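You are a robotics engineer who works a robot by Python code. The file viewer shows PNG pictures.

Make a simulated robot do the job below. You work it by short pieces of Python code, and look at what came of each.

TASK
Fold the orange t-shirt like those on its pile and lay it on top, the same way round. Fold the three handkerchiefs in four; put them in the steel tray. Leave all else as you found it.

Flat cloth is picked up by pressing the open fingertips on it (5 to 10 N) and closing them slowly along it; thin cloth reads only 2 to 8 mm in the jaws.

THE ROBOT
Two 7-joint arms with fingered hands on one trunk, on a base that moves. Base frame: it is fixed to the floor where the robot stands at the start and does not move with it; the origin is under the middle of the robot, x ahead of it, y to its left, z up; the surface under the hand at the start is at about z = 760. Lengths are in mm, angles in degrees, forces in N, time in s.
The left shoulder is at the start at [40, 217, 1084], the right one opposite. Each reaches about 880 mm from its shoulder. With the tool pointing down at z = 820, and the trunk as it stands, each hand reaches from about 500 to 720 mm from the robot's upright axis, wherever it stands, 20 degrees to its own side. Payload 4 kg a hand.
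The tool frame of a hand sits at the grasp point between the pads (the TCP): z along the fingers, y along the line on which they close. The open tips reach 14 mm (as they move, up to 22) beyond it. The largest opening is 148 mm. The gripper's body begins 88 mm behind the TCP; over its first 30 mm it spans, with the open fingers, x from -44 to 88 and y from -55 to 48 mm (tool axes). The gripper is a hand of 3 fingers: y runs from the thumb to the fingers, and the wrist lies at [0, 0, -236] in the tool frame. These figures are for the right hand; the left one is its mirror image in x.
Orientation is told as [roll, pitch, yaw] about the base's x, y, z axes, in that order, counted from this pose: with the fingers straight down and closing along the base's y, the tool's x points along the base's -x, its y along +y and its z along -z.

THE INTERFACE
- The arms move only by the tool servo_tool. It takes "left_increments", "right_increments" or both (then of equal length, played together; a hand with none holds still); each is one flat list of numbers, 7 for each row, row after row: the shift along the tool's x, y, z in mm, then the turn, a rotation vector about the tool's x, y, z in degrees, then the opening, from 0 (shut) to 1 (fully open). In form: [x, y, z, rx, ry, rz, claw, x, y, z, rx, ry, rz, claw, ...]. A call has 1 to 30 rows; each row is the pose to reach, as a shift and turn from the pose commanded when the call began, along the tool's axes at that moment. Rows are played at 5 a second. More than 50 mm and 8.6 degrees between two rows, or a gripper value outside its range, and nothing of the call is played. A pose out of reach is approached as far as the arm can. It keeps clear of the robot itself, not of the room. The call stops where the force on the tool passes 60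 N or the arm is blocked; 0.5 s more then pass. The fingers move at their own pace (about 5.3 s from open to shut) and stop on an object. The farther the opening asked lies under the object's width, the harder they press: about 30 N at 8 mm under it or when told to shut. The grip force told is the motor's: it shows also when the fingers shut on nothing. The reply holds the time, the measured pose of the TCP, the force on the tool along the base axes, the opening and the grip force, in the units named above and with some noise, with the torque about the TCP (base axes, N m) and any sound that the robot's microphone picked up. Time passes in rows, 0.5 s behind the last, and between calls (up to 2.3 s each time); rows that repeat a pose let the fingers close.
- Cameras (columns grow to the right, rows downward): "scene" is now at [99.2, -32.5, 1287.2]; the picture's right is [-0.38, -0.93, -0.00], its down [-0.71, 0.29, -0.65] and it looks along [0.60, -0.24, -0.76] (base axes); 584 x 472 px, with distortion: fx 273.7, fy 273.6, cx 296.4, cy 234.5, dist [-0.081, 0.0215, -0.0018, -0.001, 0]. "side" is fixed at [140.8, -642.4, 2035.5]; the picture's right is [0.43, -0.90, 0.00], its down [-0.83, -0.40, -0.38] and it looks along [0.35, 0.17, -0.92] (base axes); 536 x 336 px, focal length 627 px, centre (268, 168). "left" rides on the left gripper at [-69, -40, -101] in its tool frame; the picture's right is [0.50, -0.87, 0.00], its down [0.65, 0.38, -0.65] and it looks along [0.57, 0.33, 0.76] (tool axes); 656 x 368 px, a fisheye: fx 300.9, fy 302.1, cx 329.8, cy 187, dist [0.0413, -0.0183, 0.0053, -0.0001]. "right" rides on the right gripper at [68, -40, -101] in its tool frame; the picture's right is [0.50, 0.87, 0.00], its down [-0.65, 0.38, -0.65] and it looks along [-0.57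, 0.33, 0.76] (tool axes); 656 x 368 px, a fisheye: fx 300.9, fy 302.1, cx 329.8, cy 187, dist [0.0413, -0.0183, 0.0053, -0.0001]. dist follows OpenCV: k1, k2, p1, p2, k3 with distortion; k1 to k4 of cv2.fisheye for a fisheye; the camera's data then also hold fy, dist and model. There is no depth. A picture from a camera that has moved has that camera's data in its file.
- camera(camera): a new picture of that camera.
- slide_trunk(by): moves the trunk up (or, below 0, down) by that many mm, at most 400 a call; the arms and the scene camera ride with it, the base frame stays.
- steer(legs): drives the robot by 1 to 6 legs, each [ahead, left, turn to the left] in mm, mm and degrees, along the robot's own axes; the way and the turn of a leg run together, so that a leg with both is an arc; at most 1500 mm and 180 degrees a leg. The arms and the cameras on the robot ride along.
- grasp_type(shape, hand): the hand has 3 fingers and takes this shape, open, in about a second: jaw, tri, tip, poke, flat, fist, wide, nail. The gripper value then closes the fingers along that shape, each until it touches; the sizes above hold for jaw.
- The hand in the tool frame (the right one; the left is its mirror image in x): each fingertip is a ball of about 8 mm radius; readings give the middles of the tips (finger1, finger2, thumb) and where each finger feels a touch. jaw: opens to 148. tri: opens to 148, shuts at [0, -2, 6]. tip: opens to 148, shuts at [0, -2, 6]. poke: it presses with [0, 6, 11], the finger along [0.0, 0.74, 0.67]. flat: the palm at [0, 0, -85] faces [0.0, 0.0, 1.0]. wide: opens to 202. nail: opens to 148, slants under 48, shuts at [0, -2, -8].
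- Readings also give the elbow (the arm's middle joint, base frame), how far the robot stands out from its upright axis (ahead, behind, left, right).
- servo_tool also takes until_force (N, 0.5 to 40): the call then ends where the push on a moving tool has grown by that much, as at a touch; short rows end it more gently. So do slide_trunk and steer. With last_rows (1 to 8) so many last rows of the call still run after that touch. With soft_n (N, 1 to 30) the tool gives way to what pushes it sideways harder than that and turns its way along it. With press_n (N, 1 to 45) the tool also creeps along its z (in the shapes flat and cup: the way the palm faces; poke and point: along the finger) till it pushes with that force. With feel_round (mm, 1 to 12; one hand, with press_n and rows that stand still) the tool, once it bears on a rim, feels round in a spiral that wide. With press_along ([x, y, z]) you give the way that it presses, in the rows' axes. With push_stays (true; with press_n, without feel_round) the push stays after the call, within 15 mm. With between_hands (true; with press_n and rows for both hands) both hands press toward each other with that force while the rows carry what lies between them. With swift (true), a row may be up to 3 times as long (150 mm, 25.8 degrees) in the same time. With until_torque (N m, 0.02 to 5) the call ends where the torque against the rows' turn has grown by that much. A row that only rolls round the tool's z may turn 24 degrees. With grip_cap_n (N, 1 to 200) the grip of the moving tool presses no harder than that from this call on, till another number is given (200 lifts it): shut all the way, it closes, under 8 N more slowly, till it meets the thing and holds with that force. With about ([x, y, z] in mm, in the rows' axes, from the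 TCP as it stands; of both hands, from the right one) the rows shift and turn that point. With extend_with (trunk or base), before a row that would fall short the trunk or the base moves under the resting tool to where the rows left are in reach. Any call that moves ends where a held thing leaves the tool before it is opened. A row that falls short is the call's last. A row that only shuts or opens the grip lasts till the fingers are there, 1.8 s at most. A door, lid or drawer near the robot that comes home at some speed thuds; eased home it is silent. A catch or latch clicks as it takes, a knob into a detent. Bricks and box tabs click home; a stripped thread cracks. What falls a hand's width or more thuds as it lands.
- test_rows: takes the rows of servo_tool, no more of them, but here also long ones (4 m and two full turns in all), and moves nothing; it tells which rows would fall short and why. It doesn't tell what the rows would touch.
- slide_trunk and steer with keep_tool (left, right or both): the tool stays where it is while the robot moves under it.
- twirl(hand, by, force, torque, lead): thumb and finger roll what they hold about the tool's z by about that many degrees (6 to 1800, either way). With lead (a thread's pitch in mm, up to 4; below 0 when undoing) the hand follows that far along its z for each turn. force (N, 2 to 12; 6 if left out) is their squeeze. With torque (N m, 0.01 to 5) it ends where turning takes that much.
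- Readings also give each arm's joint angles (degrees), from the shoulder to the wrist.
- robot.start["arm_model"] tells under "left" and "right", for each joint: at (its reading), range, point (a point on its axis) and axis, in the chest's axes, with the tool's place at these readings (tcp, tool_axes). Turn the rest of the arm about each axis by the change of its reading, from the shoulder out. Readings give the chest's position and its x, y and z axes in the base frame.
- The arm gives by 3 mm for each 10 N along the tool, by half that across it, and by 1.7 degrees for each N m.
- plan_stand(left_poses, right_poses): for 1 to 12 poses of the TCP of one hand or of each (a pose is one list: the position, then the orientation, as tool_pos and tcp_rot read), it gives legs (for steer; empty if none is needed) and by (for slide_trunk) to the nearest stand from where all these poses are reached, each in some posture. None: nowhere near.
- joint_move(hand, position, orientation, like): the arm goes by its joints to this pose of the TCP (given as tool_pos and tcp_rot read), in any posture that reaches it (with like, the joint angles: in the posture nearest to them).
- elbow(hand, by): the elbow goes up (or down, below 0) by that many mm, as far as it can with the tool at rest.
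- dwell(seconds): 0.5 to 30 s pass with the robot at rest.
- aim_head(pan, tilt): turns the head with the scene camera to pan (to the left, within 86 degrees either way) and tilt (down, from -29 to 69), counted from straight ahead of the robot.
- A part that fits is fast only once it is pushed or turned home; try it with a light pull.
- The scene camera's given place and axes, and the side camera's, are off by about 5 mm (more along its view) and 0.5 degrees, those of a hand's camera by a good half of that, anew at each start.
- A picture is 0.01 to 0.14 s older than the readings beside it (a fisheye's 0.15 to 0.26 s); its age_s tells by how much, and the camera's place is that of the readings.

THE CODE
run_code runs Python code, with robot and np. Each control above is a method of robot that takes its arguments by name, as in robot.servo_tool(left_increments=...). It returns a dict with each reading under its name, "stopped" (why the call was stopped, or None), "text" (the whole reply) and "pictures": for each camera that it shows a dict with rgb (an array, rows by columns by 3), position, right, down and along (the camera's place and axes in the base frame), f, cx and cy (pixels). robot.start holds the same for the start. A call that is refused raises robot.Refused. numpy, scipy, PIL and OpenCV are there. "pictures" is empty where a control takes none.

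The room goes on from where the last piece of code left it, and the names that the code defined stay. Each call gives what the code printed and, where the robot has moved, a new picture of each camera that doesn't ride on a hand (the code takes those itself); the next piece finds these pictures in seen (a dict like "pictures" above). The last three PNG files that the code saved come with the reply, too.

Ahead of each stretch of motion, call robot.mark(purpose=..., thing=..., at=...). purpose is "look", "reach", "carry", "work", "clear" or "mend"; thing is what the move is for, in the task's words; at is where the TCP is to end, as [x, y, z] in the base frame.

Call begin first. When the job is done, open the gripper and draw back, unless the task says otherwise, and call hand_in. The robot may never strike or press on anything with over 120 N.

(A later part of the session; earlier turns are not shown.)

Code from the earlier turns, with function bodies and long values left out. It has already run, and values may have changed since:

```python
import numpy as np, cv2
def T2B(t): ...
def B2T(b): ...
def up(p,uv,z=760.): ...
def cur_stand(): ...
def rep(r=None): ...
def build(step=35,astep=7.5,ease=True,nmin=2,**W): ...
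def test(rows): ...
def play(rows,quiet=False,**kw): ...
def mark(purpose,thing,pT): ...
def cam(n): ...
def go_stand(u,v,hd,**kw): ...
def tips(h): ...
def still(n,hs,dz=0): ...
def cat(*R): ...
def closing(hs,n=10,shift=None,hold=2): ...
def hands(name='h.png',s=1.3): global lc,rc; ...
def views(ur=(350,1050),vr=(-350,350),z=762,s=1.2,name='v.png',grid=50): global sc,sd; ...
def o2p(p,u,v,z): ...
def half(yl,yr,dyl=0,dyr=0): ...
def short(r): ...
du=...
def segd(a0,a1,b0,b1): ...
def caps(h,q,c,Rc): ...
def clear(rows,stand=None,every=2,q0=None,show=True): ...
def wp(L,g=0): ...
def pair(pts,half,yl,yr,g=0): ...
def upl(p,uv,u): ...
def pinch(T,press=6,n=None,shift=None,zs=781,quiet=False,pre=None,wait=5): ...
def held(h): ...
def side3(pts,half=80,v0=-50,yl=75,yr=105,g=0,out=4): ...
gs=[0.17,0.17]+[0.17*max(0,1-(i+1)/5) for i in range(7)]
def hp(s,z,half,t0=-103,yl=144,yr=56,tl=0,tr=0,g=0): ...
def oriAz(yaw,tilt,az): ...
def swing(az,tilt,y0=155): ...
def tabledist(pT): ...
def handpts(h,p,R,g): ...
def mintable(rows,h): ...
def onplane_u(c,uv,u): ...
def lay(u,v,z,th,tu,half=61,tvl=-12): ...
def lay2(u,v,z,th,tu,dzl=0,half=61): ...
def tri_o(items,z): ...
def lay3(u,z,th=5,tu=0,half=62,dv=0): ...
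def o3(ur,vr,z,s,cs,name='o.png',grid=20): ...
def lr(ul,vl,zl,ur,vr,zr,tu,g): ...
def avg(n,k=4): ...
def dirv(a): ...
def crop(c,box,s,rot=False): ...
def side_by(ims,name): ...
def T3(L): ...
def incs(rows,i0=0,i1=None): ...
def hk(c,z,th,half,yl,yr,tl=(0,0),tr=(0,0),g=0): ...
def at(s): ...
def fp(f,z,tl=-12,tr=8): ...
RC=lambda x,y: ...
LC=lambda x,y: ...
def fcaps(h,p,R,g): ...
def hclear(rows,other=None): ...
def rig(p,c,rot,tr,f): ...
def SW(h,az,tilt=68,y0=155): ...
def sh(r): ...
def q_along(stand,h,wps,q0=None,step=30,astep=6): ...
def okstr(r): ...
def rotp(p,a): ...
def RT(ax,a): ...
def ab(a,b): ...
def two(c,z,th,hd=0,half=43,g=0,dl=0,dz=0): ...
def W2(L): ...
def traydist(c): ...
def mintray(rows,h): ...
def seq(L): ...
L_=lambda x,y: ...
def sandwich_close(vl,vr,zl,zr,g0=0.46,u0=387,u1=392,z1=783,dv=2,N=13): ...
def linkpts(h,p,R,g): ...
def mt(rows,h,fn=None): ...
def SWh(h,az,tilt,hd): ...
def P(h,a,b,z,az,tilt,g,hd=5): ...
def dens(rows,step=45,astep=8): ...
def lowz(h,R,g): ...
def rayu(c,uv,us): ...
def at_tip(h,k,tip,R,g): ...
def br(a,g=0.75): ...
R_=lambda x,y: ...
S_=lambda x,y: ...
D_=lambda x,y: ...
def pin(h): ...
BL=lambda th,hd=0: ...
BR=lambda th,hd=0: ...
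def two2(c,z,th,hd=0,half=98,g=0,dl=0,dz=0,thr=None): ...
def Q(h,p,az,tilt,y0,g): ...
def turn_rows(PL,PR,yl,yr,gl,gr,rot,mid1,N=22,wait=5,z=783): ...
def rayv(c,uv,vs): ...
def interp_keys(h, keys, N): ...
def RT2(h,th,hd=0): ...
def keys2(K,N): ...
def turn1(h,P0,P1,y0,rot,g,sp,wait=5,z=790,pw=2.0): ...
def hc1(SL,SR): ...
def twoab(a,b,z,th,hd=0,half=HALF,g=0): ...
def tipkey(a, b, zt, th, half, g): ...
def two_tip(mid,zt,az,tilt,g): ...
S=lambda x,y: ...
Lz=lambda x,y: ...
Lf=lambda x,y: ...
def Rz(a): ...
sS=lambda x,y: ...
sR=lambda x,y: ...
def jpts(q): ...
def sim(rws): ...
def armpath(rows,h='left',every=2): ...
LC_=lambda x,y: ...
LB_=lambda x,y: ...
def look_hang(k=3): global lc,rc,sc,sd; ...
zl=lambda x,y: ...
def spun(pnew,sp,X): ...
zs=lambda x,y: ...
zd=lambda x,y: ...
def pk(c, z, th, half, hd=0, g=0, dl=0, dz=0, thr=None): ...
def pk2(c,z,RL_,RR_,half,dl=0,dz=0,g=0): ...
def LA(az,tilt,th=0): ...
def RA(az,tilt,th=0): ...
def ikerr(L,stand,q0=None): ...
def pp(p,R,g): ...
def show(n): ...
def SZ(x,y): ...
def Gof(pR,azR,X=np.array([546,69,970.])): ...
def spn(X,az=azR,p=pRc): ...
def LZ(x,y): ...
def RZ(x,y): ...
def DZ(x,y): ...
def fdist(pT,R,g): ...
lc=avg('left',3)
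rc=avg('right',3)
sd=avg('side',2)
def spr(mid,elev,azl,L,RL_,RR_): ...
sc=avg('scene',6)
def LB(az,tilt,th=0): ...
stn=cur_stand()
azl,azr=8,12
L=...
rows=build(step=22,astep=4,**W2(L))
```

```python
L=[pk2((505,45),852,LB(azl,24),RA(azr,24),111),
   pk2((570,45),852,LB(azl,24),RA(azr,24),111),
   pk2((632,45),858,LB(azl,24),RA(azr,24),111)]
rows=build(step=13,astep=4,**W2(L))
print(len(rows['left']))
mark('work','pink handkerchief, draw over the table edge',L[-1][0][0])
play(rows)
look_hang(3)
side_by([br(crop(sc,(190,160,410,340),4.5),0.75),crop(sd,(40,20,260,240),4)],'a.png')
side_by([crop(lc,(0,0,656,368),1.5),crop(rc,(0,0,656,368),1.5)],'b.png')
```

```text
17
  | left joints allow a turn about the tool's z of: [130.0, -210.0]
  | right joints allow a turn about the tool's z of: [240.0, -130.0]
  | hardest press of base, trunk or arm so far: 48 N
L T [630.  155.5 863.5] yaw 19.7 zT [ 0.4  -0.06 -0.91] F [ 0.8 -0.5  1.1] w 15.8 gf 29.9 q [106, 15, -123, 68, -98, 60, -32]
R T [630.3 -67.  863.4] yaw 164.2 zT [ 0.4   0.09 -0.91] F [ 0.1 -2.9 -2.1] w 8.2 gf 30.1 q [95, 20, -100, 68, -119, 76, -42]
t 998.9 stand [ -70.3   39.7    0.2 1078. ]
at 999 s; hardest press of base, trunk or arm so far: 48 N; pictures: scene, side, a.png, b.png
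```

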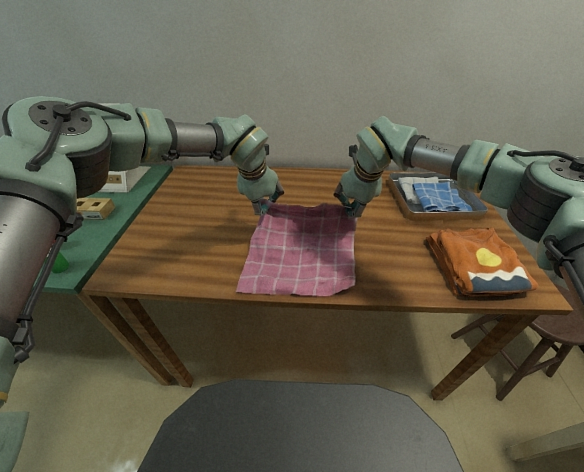

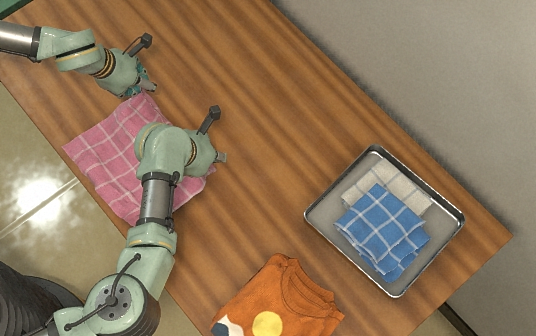

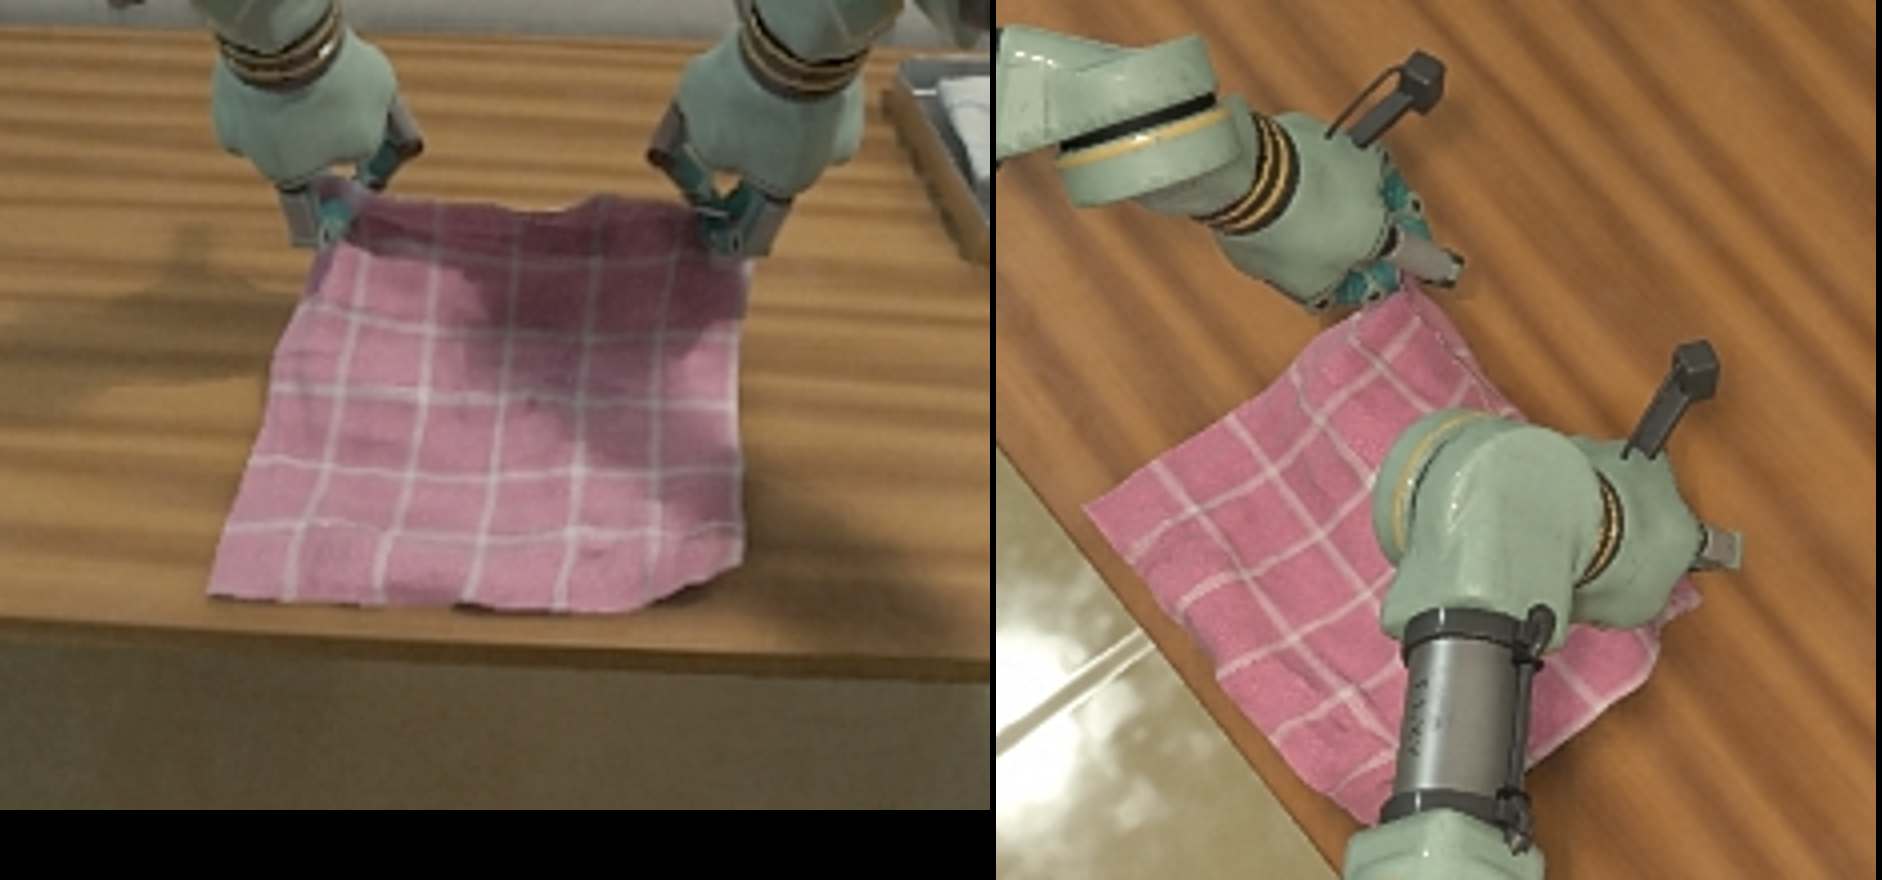

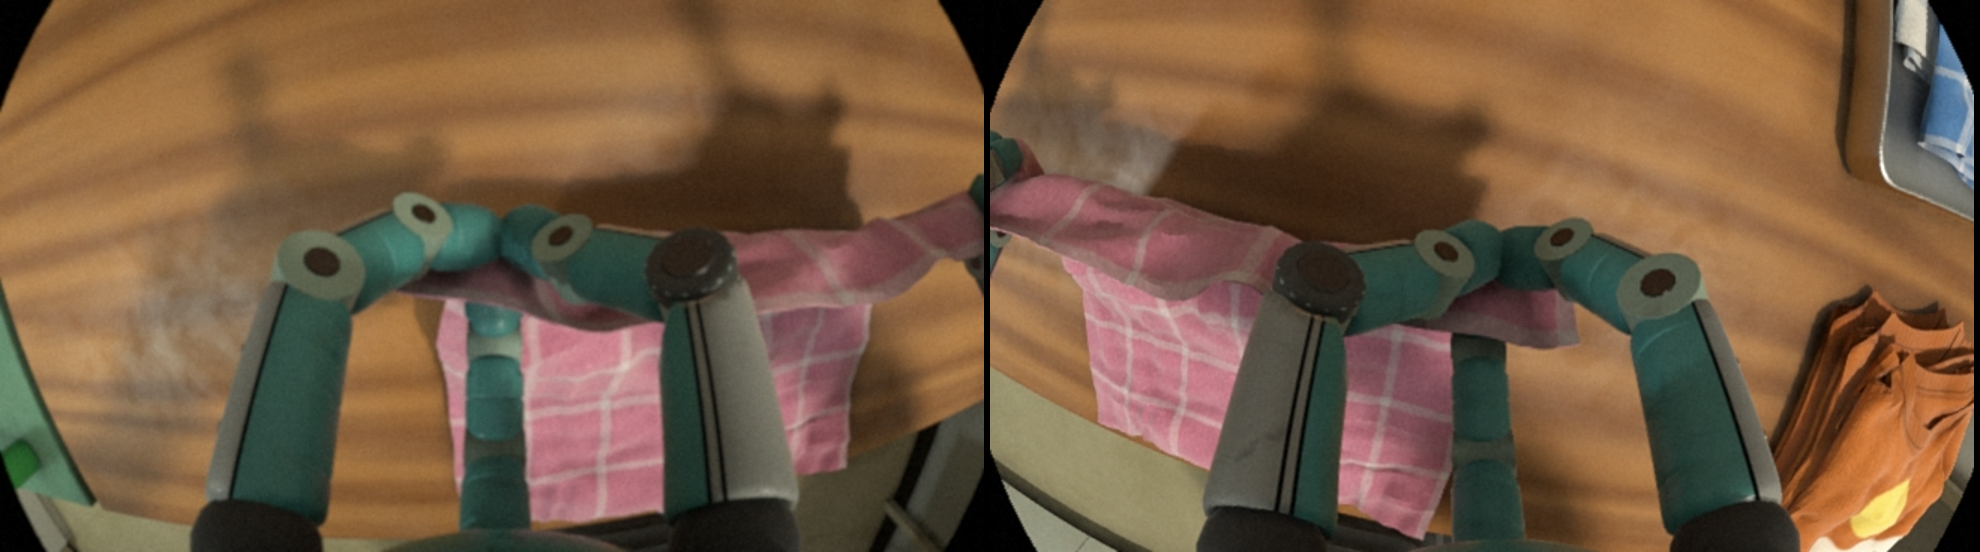

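```python
def SZ(x,y): return (190+x/4.5-0.5,160+y/4.5-0.5)
def DZ(x,y): return (40+(x-996)/4-0.5,20+y/4-0.5)
def LF(x,y): return (x/1.5-0.5,y/1.5-0.5)
def RF(x,y): return ((x-990)/1.5-0.5,y/1.5-0.5)
print('NL',T3([(sc,SZ(208,595)),(sd,DZ(1083,508))]),up(sc,SZ(208,595),763),up(sd,DZ(1083,508),763),up(rc,RF(1100,422),763))
print('NR',T3([(sc,SZ(744,562)),(rc,RF(1422,539))]),T3([(sc,SZ(744,562)),(lc,LF(846,470))]),T3([(rc,RF(1422,539)),(lc,LF(846,470))]))
for x,y in [(292,599),(378,603),(470,604),(560,611),(648,606)]: print(up(sc,SZ(x,y),763))
print('left edge',[up(sc,SZ(x,y),763) for x,y in [(224,530),(252,462),(270,388)]])
print('right edge',[up(sc,SZ(x,y),763) for x,y in [(742,525),(741,475),(736,408)]])
print('left edge sd',[up(sd,DZ(x,y),763) for x,y in [(1155,460),(1228,417),(1295,365)]])
print(pin('left'),pin('right'))
side_by([crop(rc,(220,270,330,368),8),crop(lc,(490,220,600,330),8)],'b.png')
```

```text
NL (array([418., 212., 758.]), [0.9, 0.9]) [[415. 211. 763.]] [[418. 208. 763.]] [[413. 206. 763.]]
NR (array([431., -66., 791.]), [1.9, 1.9]) (array([429., -65., 795.]), [1.7, 1.7]) (array([429., -68., 793.]), [1.5, 1.5])
[[416. 167. 763.]]
[[416. 122. 763.]]
[[418.  74. 763.]]
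[[416.  28. 763.]]
[[422. -18. 763.]]
left edge [array([[459., 212., 763.]]), array([[509., 206., 763.]]), array([[570., 207., 763.]])]
right edge [array([[478., -72., 763.]]), array([[515., -75., 763.]]), array([[569., -77., 763.]])]
left edge sd [array([[465., 207., 763.]]), array([[511., 202., 763.]]), array([[559., 204., 763.]])]
[632.44056056 155.19860899 858.01872725] [632.70917379 -66.44334931 857.91872725]
at 999 s; hardest press of base, trunk or arm so far: 48 N; pictures: b.png
```

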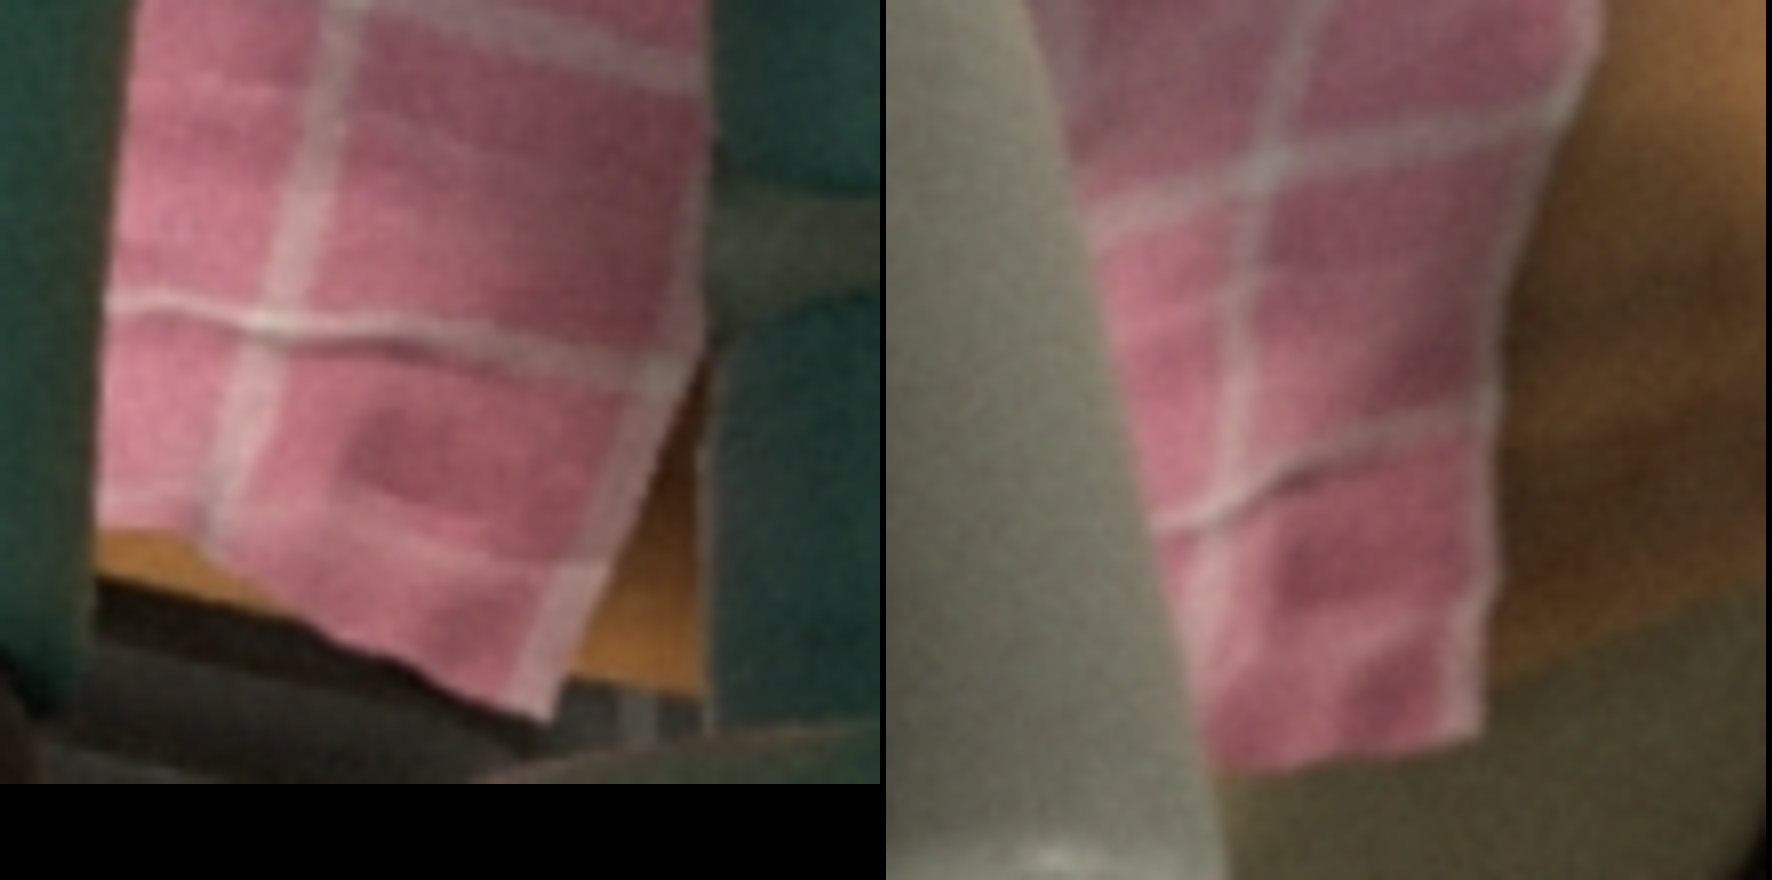

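```python
L=[pk2((588,56),868,LB(azl,27),RA(azr,27),111),
   pk2((535,66),858,LB(azl,30),RA(azr,30),111),
   pk2((488,69),828,LB(azl,32),RA(azr,32),111.5),
   pk2((460,69),797,LB(azl,33),RA(azr,33),112)]
rows=build(step=13,astep=4,**W2(L))
print(len(rows['left'])); clear(rows)
if test(rows):
    mark('work','pink handkerchief, first fold',L[-1][0][0])
    play(rows)
look_hang(3)
side_by([br(crop(sc,(190,190,410,350),4.5),0.75),crop(sd,(20,40,240,260),4)],'a.png')
side_by([crop(lc,(0,0,656,368),1.5),crop(rc,(0,0,656,368),1.5)],'b.png')
```

```text
18
clearance (120, 0, 'wrist', 'wrist') ik err 0.1 {'left': [109, 29, -133, 122, -151, 63, 27], 'right': [92, 31, -108, 120, -156, 83, 4]}
test 18 rows: every row is in reach
  | left joints allow a turn about the tool's z of: [210.0, -180.0]
  | right joints allow a turn about the tool's z of: [180.0, -220.0]
  | hardest press of base, trunk or arm so far: 48 N
L T [456.5 180.9 802.3] yaw 17.9 zT [ 0.53 -0.08 -0.84] F [ 1.  -1.   1.8] w 15.8 gf 30.2 q [108, 30, -130, 122, -150, 66, 24]
R T [457.  -43.6 802.1] yaw 166.1 zT [ 0.53  0.11 -0.84] F [-0.  -3.5 -2.1] w 8.2 gf 29.7 q [92, 31, -108, 120, -156, 84, 5]
t 1003.0 stand [ -70.3   39.7    0.2 1076.8]
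at 1003 s; hardest press of base, trunk or arm so far: 48 N; pictures: scene, side, a.png, b.png
```

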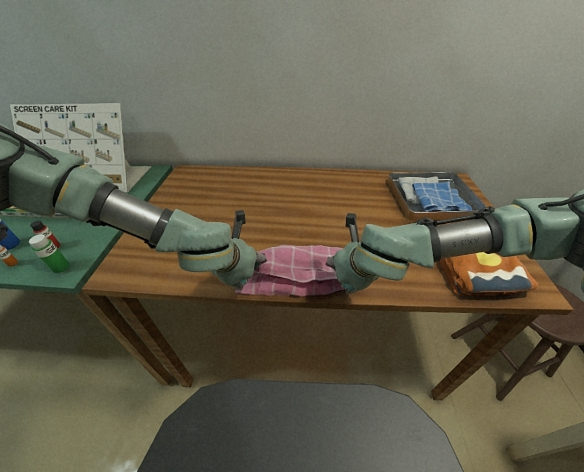

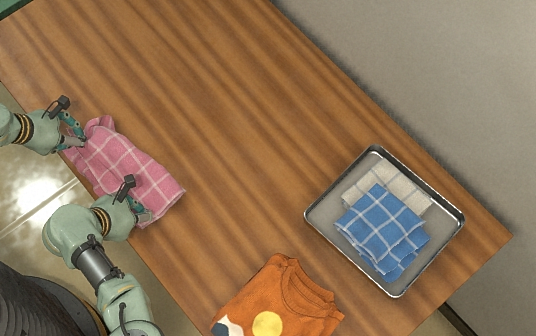

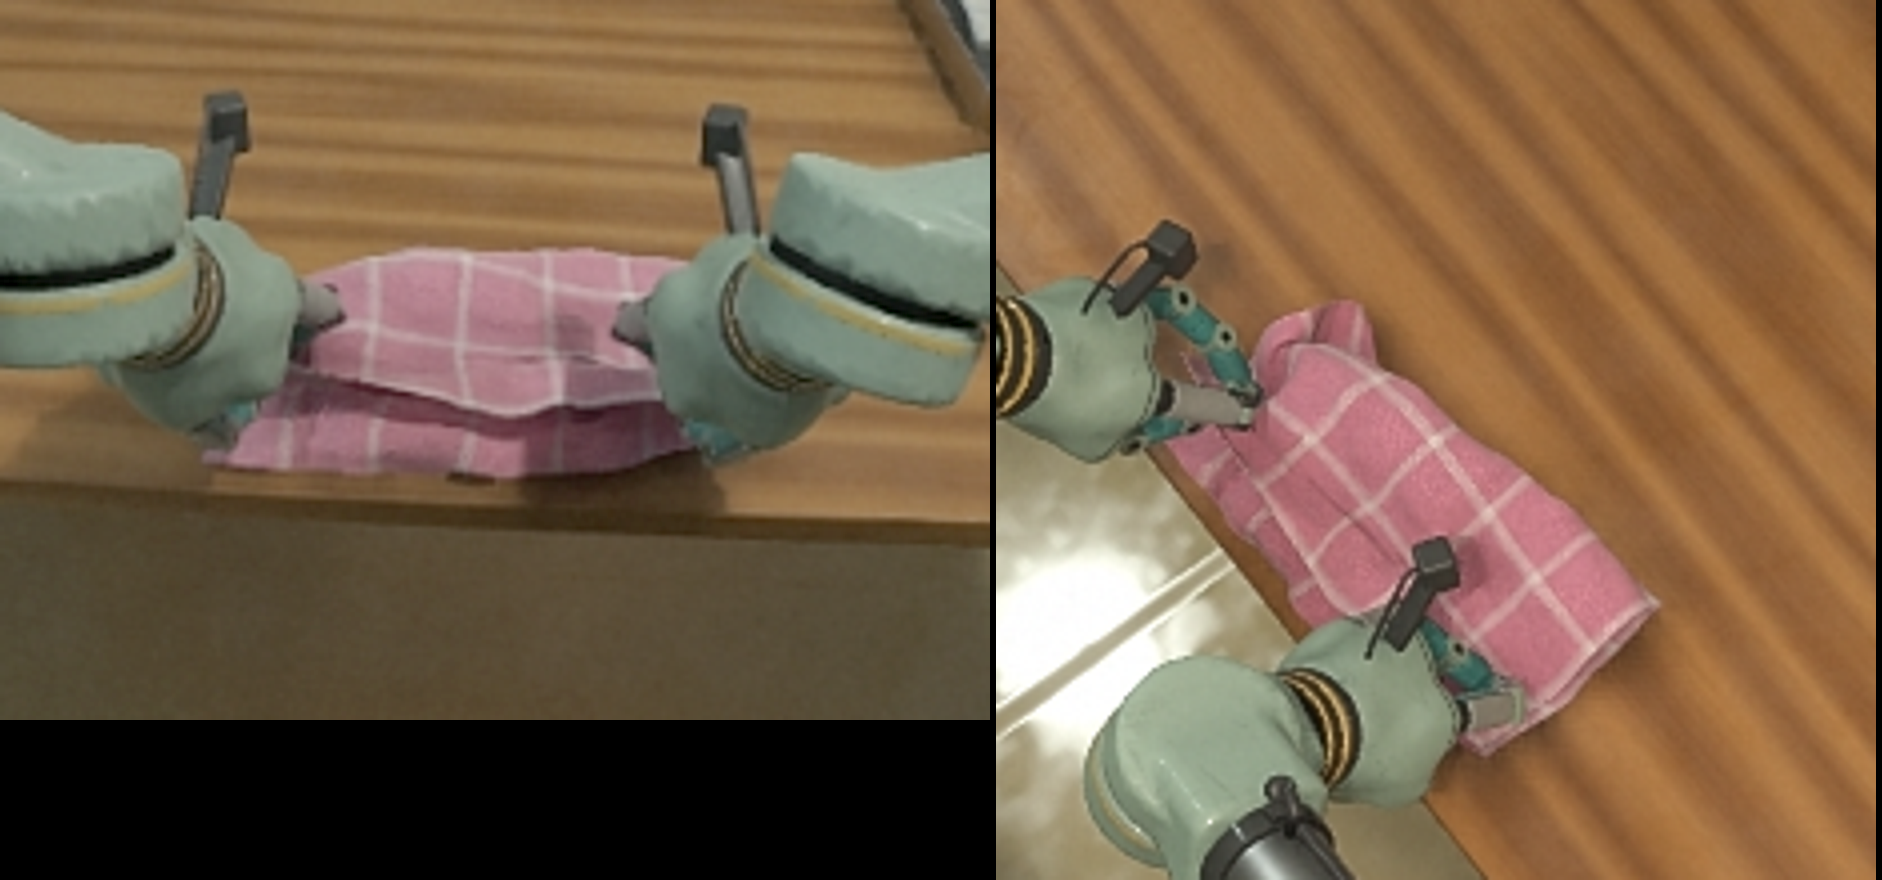

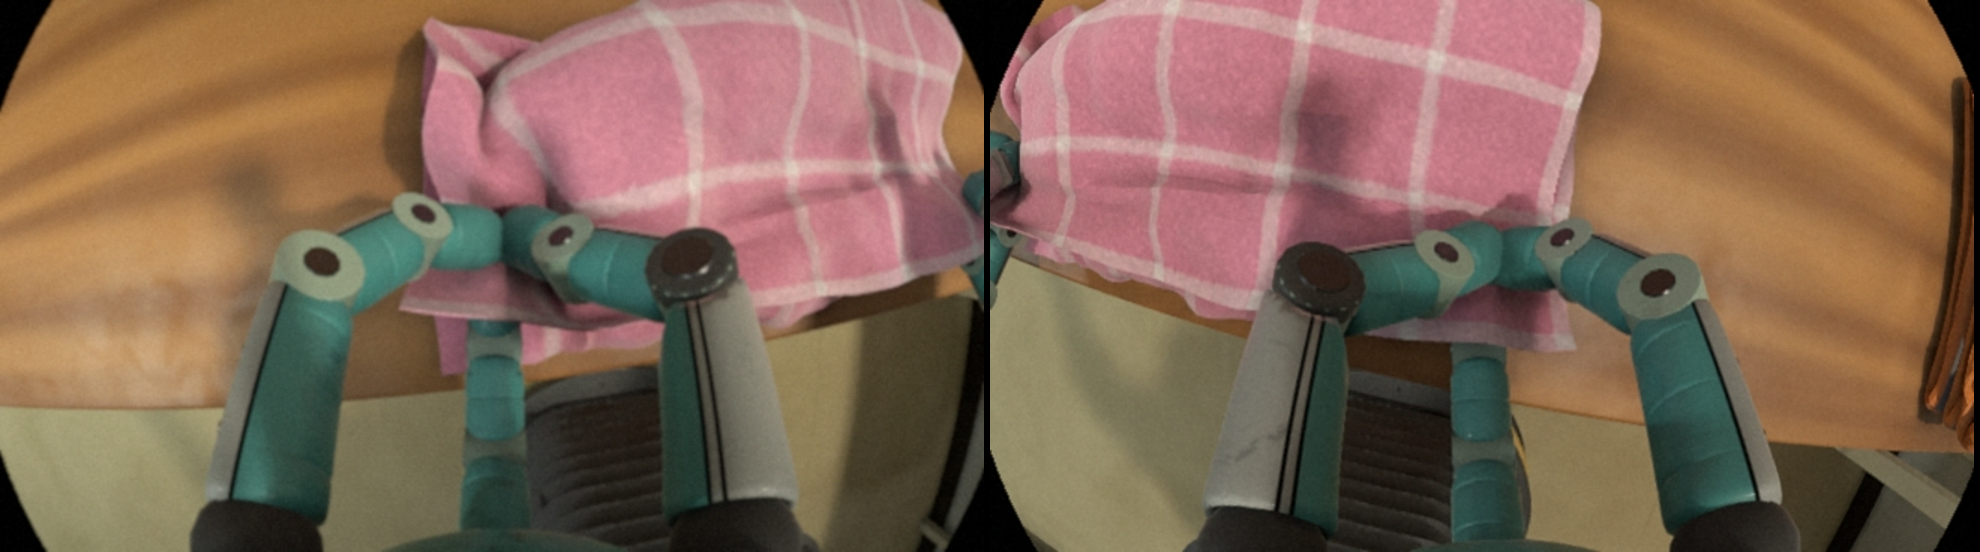

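```python
lc=avg('left',4); rc=avg('right',4); sd=avg('side',6)
side_by([crop(lc,(240,0,480,260),4),crop(sd,(55,100,145,180),11)],'a.png')
side_by([crop(rc,(0,0,160,200),5)],'b.png')
def LZ(x,y): return (240+x/4-0.5,y/4-0.5)
def DZ(x,y): return (55+(x-966)/11-0.5,100+y/11-0.5)
print(tips('left'),tips('right'))
```

```text
[[462.83592968 185.37269773 803.53955727]
 [450.54343781 182.12897789 797.14089137]
 [460.43729642 171.5665968  803.40488908]] [[458.95196988 -48.42314569 800.07802359]
 [451.60430583 -40.97085701 793.31893886]
 [458.67846812 -39.85204207 802.4990522 ]]
at 1003 s; hardest press of base, trunk or arm so far: 48 N; pictures: a.png, b.png
```

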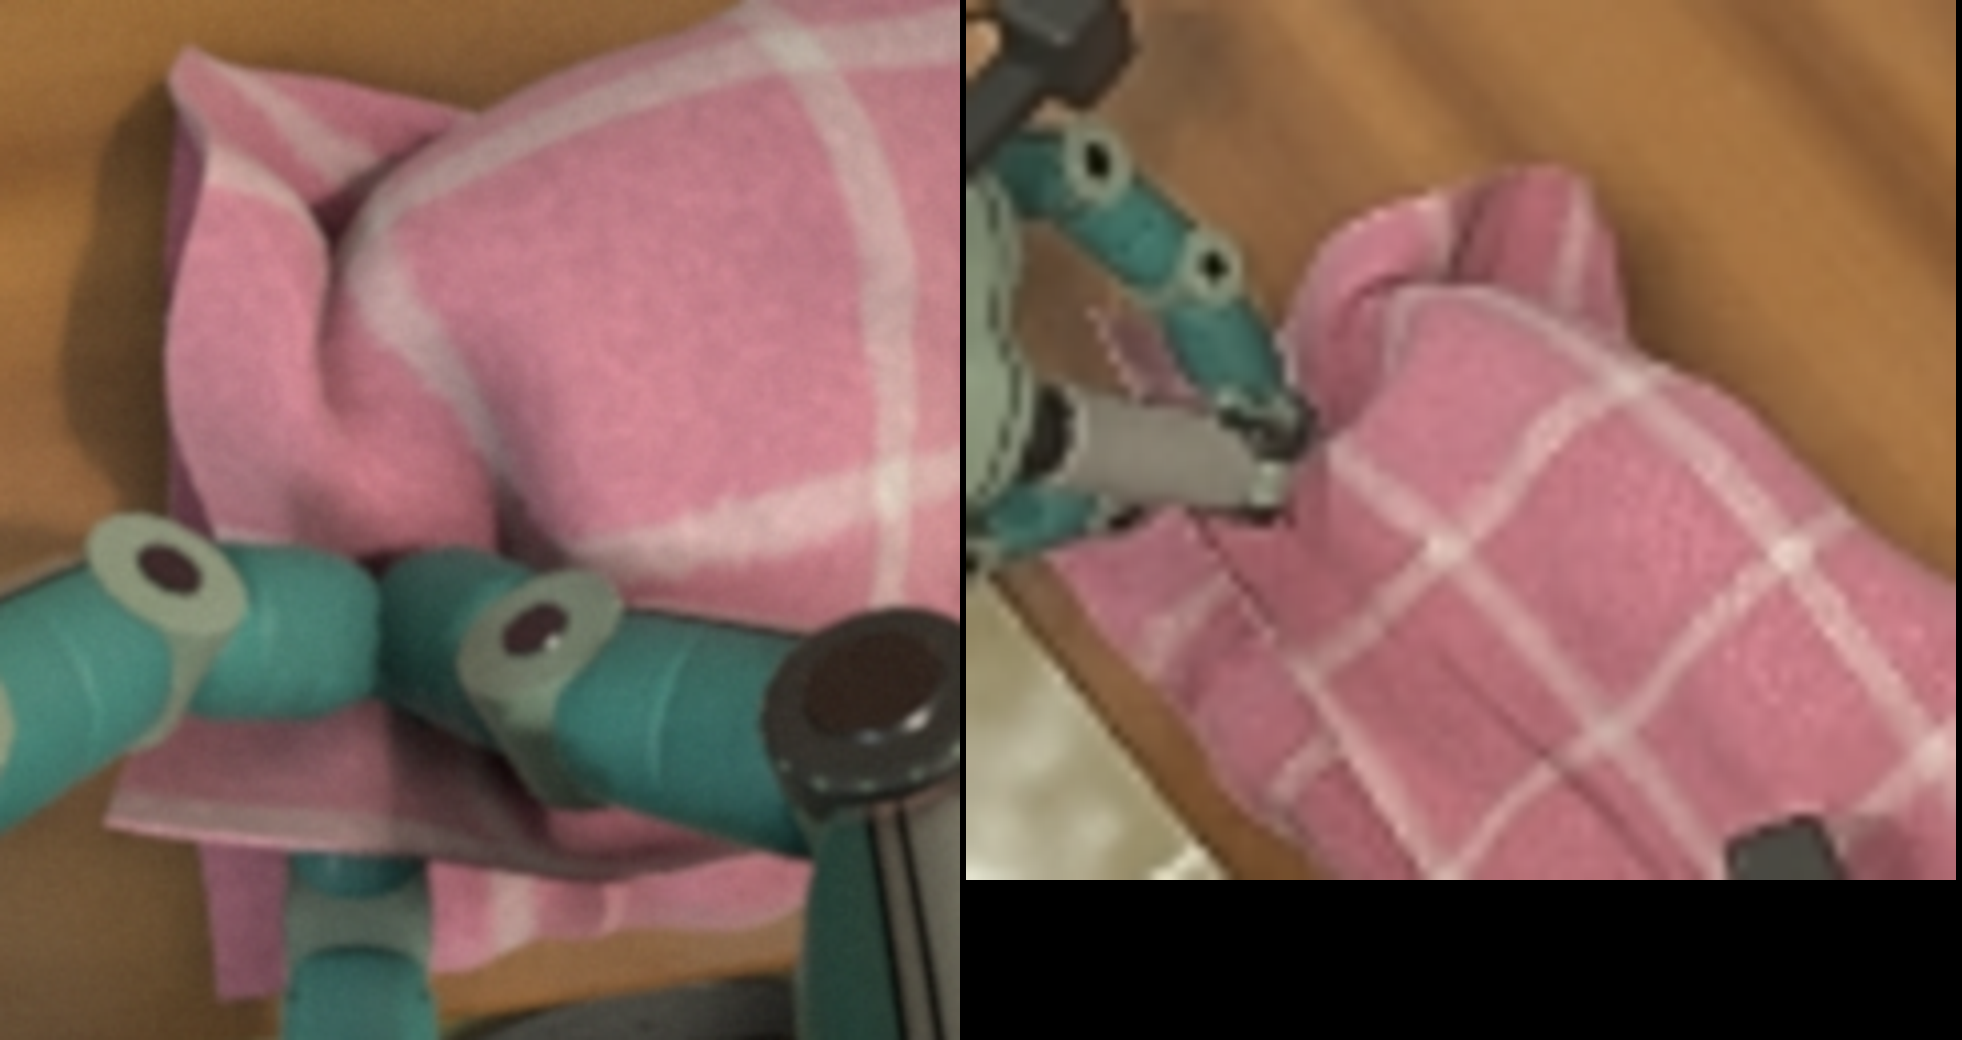

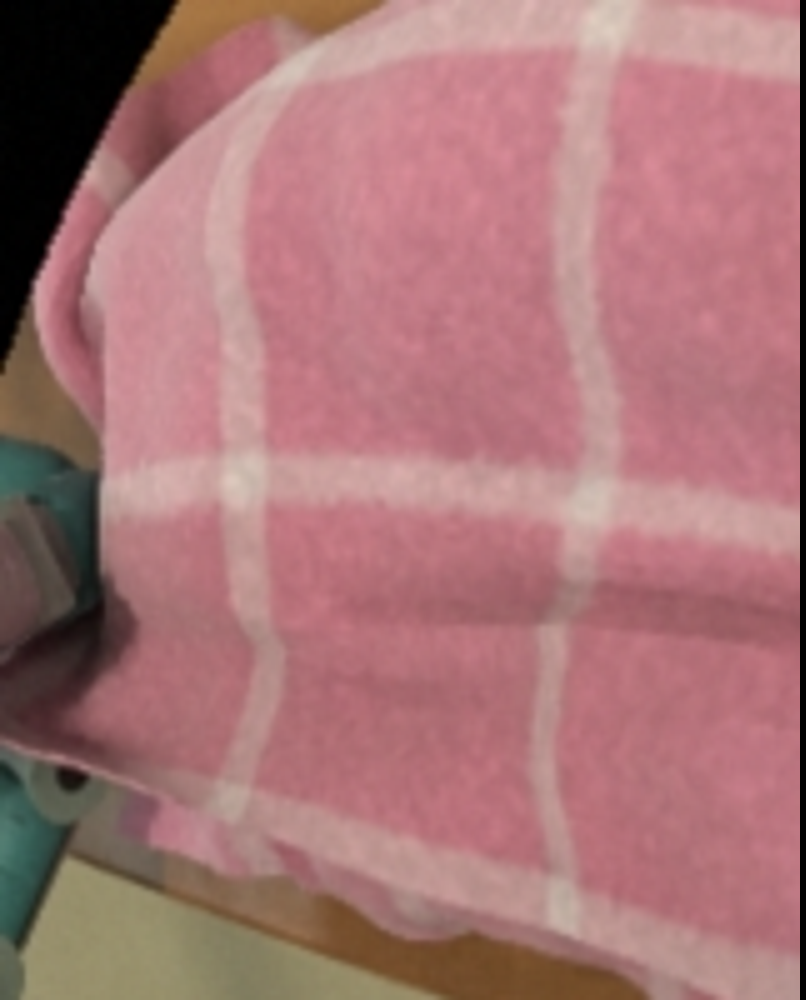

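```python
for nm,l,d in [('FC',(185,50),(1560,170)),('E3',(220,65),(1585,180)),('E2',(210,160),(1440,205)),('X12',(375,240),(1410,295)),('X22',(790,50),(1630,380)),('X21',(890,490),(1445,550)),('groove2',(325,235),(1450,270)),('Emid',(170,370),(1315,255)),('corner',(108,822),(1092,310)),('in3',(350,170),(1570,305))]:
    print(nm,T3([(lc,LZ(*l)),(sd,DZ(*d))]))
def DZ2(x,y): return (20+(x-996)/4-0.5,40+y/4-0.5)
print('fold R',up(sd,DZ2(1660,605),775),'fold mid',up(sd,DZ2(1520,475),780),up(sd,DZ2(1400,385),780))
print('X32',T3([(sd,DZ(1790,555)),(lc,LF(805,25))]), 'R corner',T3([(rc,RF(1574,350)),(sd,DZ2(1485,755))]))
```

```text
FC (array([540., 192., 782.]), [0.8, 0.8])
E3 (array([542., 190., 776.]), [2.8, 2.8])
E2 (array([515., 189., 805.]), [0.2, 0.2])
X12 (array([500., 173., 812.]), [1.4, 1.4])
X22 (array([519., 127., 814.]), [1.2, 1.2])
X21 (array([471., 123., 811.]), [0.9, 0.9])
groove2 (array([508., 178., 800.]), [1.5, 1.5])
Emid (array([491., 196., 807.]), [1.2, 1.2])
corner (array([449., 207., 819.]), [0.2, 0.2])
in3 (array([525., 173., 769.]), [1.2, 1.2])
fold R [[561. -60. 775.]] fold mid [[549.  47. 780.]] [[531. 135. 780.]]
X32 (array([520.,  75., 816.]), [2.1, 2.1]) R corner (array([437., -75., 800.]), [1.5, 1.5])
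at 1003 s; hardest press of base, trunk or arm so far: 48 N; pictures: none, as the robot has not moved
```

```python
L=[pk2((444,71),778,LB(azl,33),RA(azr,32),112,dz=-1.5)]
print([np.round(x[0]) for x in L[0]])
rows=build(step=7,astep=4,**W2(L))
print(len(rows['left']),mt(rows,'left'),mt(rows,'right'))
if test(rows):
    mark('work','pink handkerchief, first fold',L[-1][0][0])
    play(rows)
look_hang(3)
side_by([crop(lc,(240,0,480,260),4),crop(sd,(45,100,145,190),10)],'a.png')
side_by([crop(lc,(0,0,656,368),1.5),crop(rc,(0,0,656,368),1.5)],'b.png')
print(tips('left'),tips('right'))
```

```text
[array([441., 183., 782.]), array([441., -42., 785.])]
6 t2:21 t2:17 t2:12 t2:8 t2:4 t2:2 t2:21 t2:18 t2:14 t2:10 t2:7 t2:5
test 6 rows: every row is in reach
  | left joints allow a turn about the tool's z of: [220.0, -170.0]
  | right joints allow a turn about the tool's z of: [180.0, -220.0]
  | hardest press of base, trunk or arm so far: 48 N
L T [440.6 183.2 781.9] yaw 17.7 zT [ 0.54 -0.08 -0.84] F [ 1.1 -0.7  2.5] w 15.8 gf 30.0 q [103, 32, -128, 125, -157, 71, 24]
R T [441.6 -41.6 784.7] yaw 165.8 zT [ 0.52  0.11 -0.85] F [ 0.4 -3.4 -2.5] w 8.2 gf 30.0 q [90, 31, -109, 122, -158, 85, 7]
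t 1004.6 stand [ -70.3   39.7    0.2 1077. ]
[[446.96309638 187.7138527  783.18783055]
 [434.72191266 184.47211455 776.69055767]
 [444.55587665 173.90930315 783.04745687]] [[443.52838261 -46.41546307 782.64276138]
 [436.04415705 -38.97502594 776.02186543]
 [443.29087233 -37.8435762  785.06481513]]
at 1005 s; hardest press of base, trunk or arm so far: 48 N; pictures: scene, side, a.png, b.png
```

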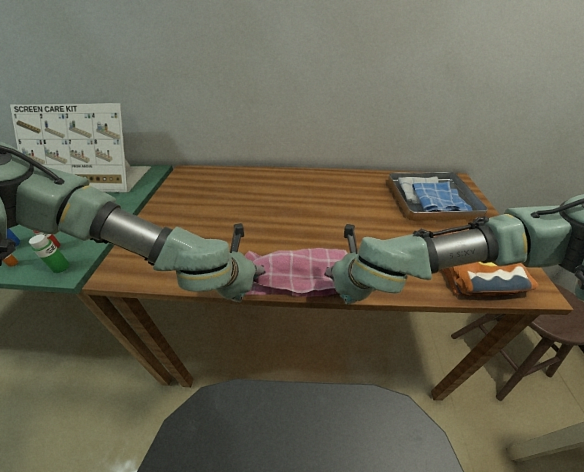

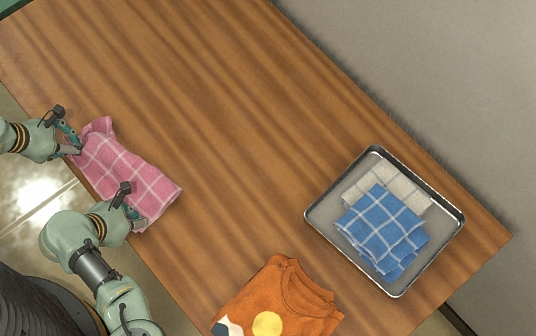

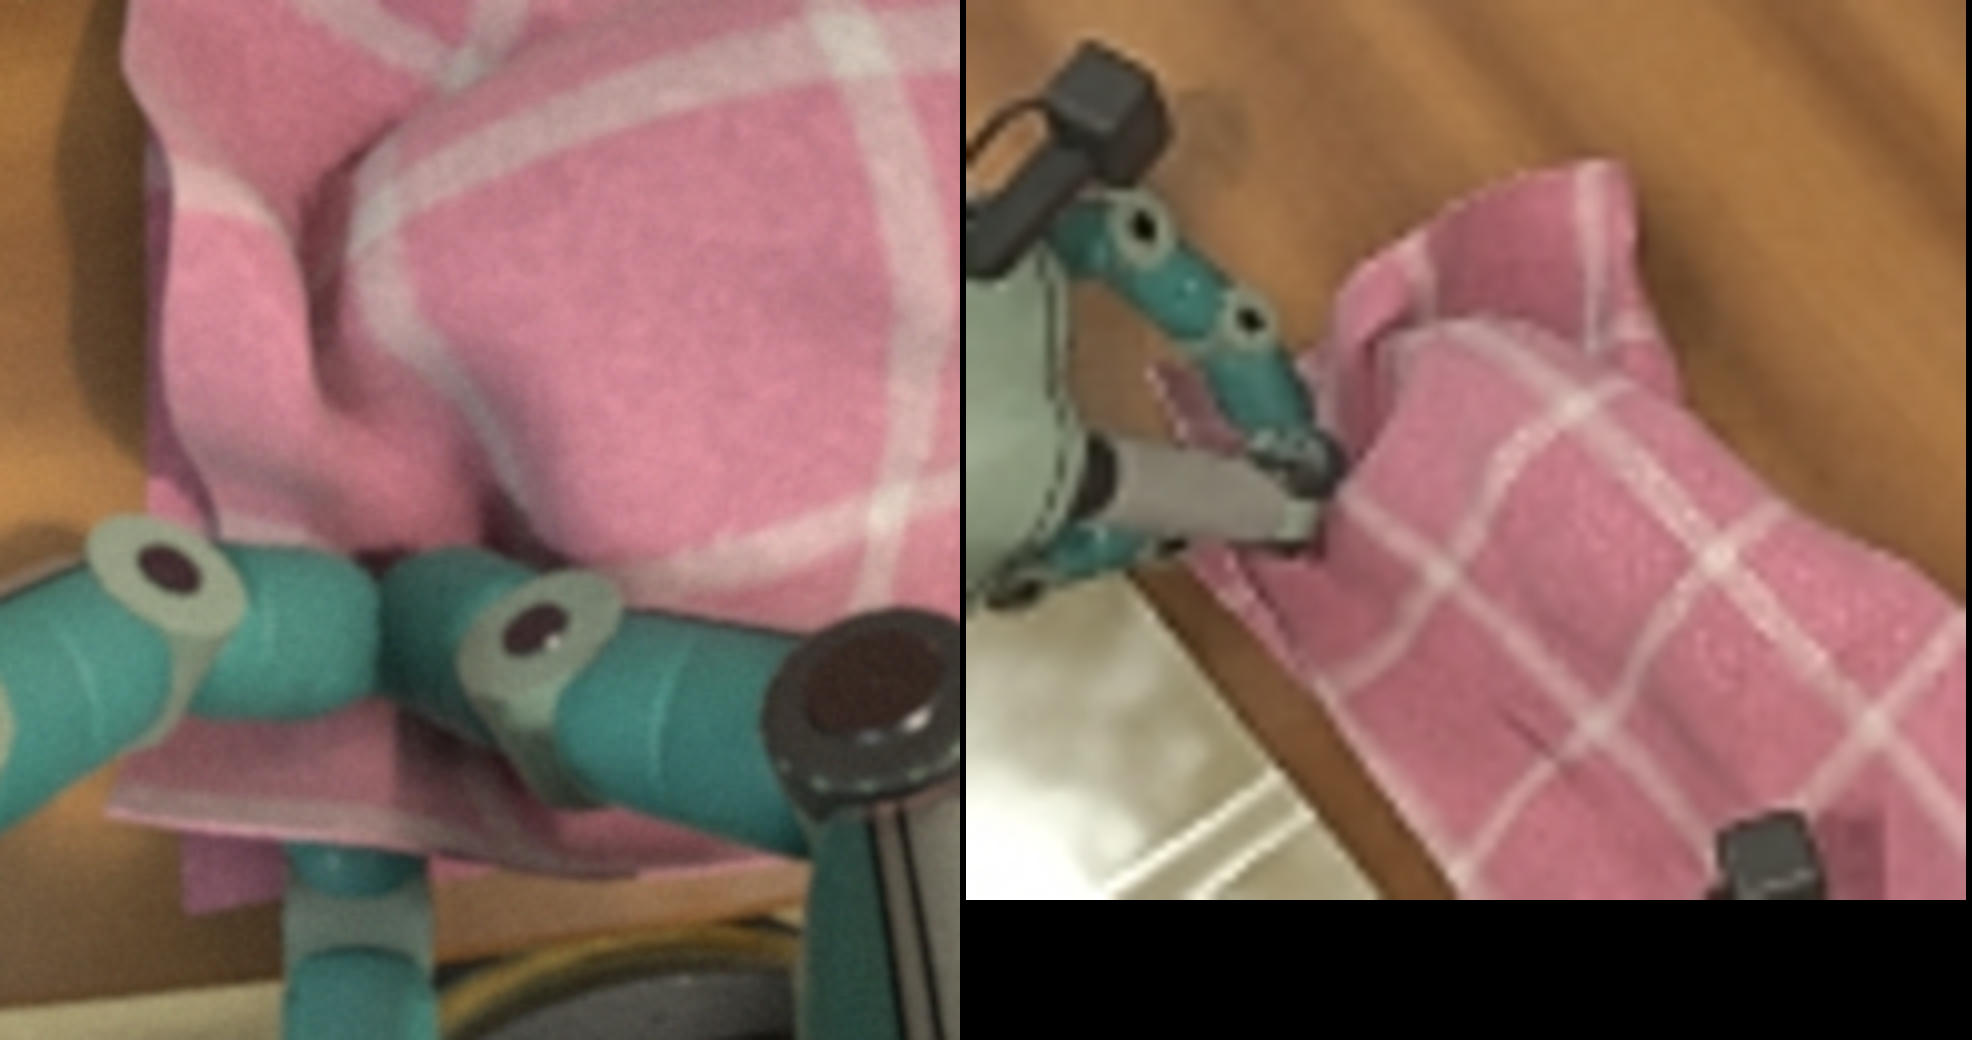

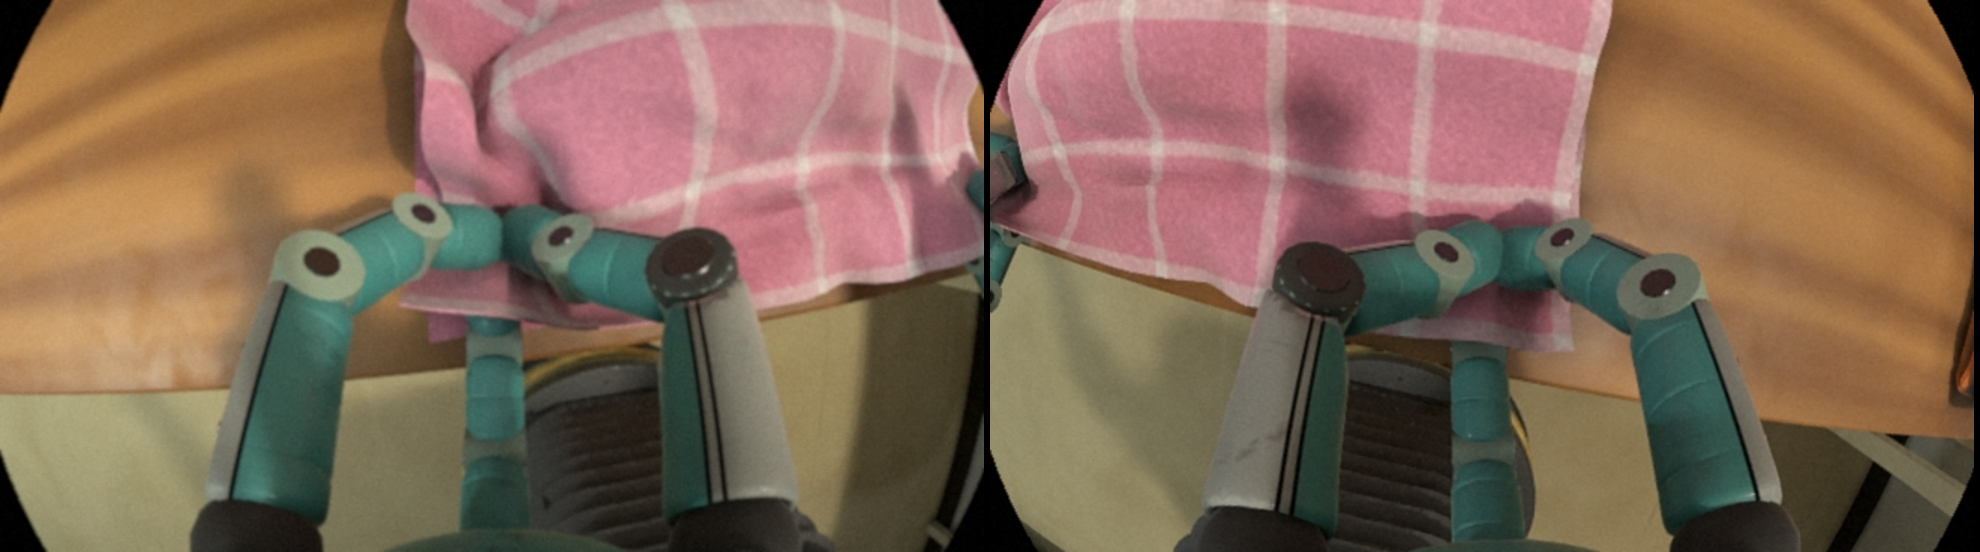

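```python
RLq=LB(azl,33); RRq=RA(azr,32)
def t2row(h,tip,R,g): return (T2B(at_tip(h,2,tip,R,g)),R,g)
print(at_tip('left',2,(437,184,772),RLq,0), at_tip('right',2,(437,-42,775),RRq,0))
gs=[0.04,0.08,0.12,0.16,0.2,0.23,0.26,0.28,0.3,0.32,0.34,0.36,0.38,0.4]
dv=[0,0,1,4,10,18,27,36,44,50,54,56,57,57]
dz=[0,0.5,1,1.5,2,2,2,3,5,12,24,40,54,62]
du=[0,0,0,-1,-1,-2,-2,-3,-3,-4,-4,-3,-1,0]
rows={'left':[t2row('left',(437+a,184+b*0.95,773.5+c),RLq,g) for a,b,c,g in zip(du,dv,dz,gs)],
      'right':[t2row('right',(437+a,-42-b*1.03,775+c),RRq,g) for a,b,c,g in zip(du,dv,dz,gs)]}
print(mt(rows,'left')); print(mt(rows,'right')); print(B2T(rows['left'][-1][0]),B2T(rows['right'][-1][0]))
if test(rows):
    mark('clear','pink handkerchief, first fold',B2T(rows['left'][-1][0]))
    play(rows)
look_hang(3)
side_by([br(crop(sc,(190,190,410,350),4.5),0.75),crop(sd,(20,60,220,260),4.5)],'a.png')
side_by([crop(lc,(0,0,656,368),1.5),crop(rc,(0,0,656,368),1.5)],'b.png')
```

```text
Traceback (most recent call last):
  File "code376", line 3, in <module>
    print(at_tip('left',2,(437,184,772),RLq,0), at_tip('right',2,(437,-42,775),RRq,0))
          ~~~~~~^^^^^^^^^^^^^^^^^^^^^^^^^^^^^^
  File "code234", line 1, in at_tip
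    def at_tip(h,k,tip,R,g): return np.array(tip,float)-linkpts(h,T2B(np.zeros(3)),R,g)[k][0]
                                                        ~~~~~~~~~~~~~~~~~~~~~~~~~~~~~~~^^^
KeyError: 2
at 1005 s; hardest press of base, trunk or arm so far: 48 N; pictures: none, as the robot has not moved
```

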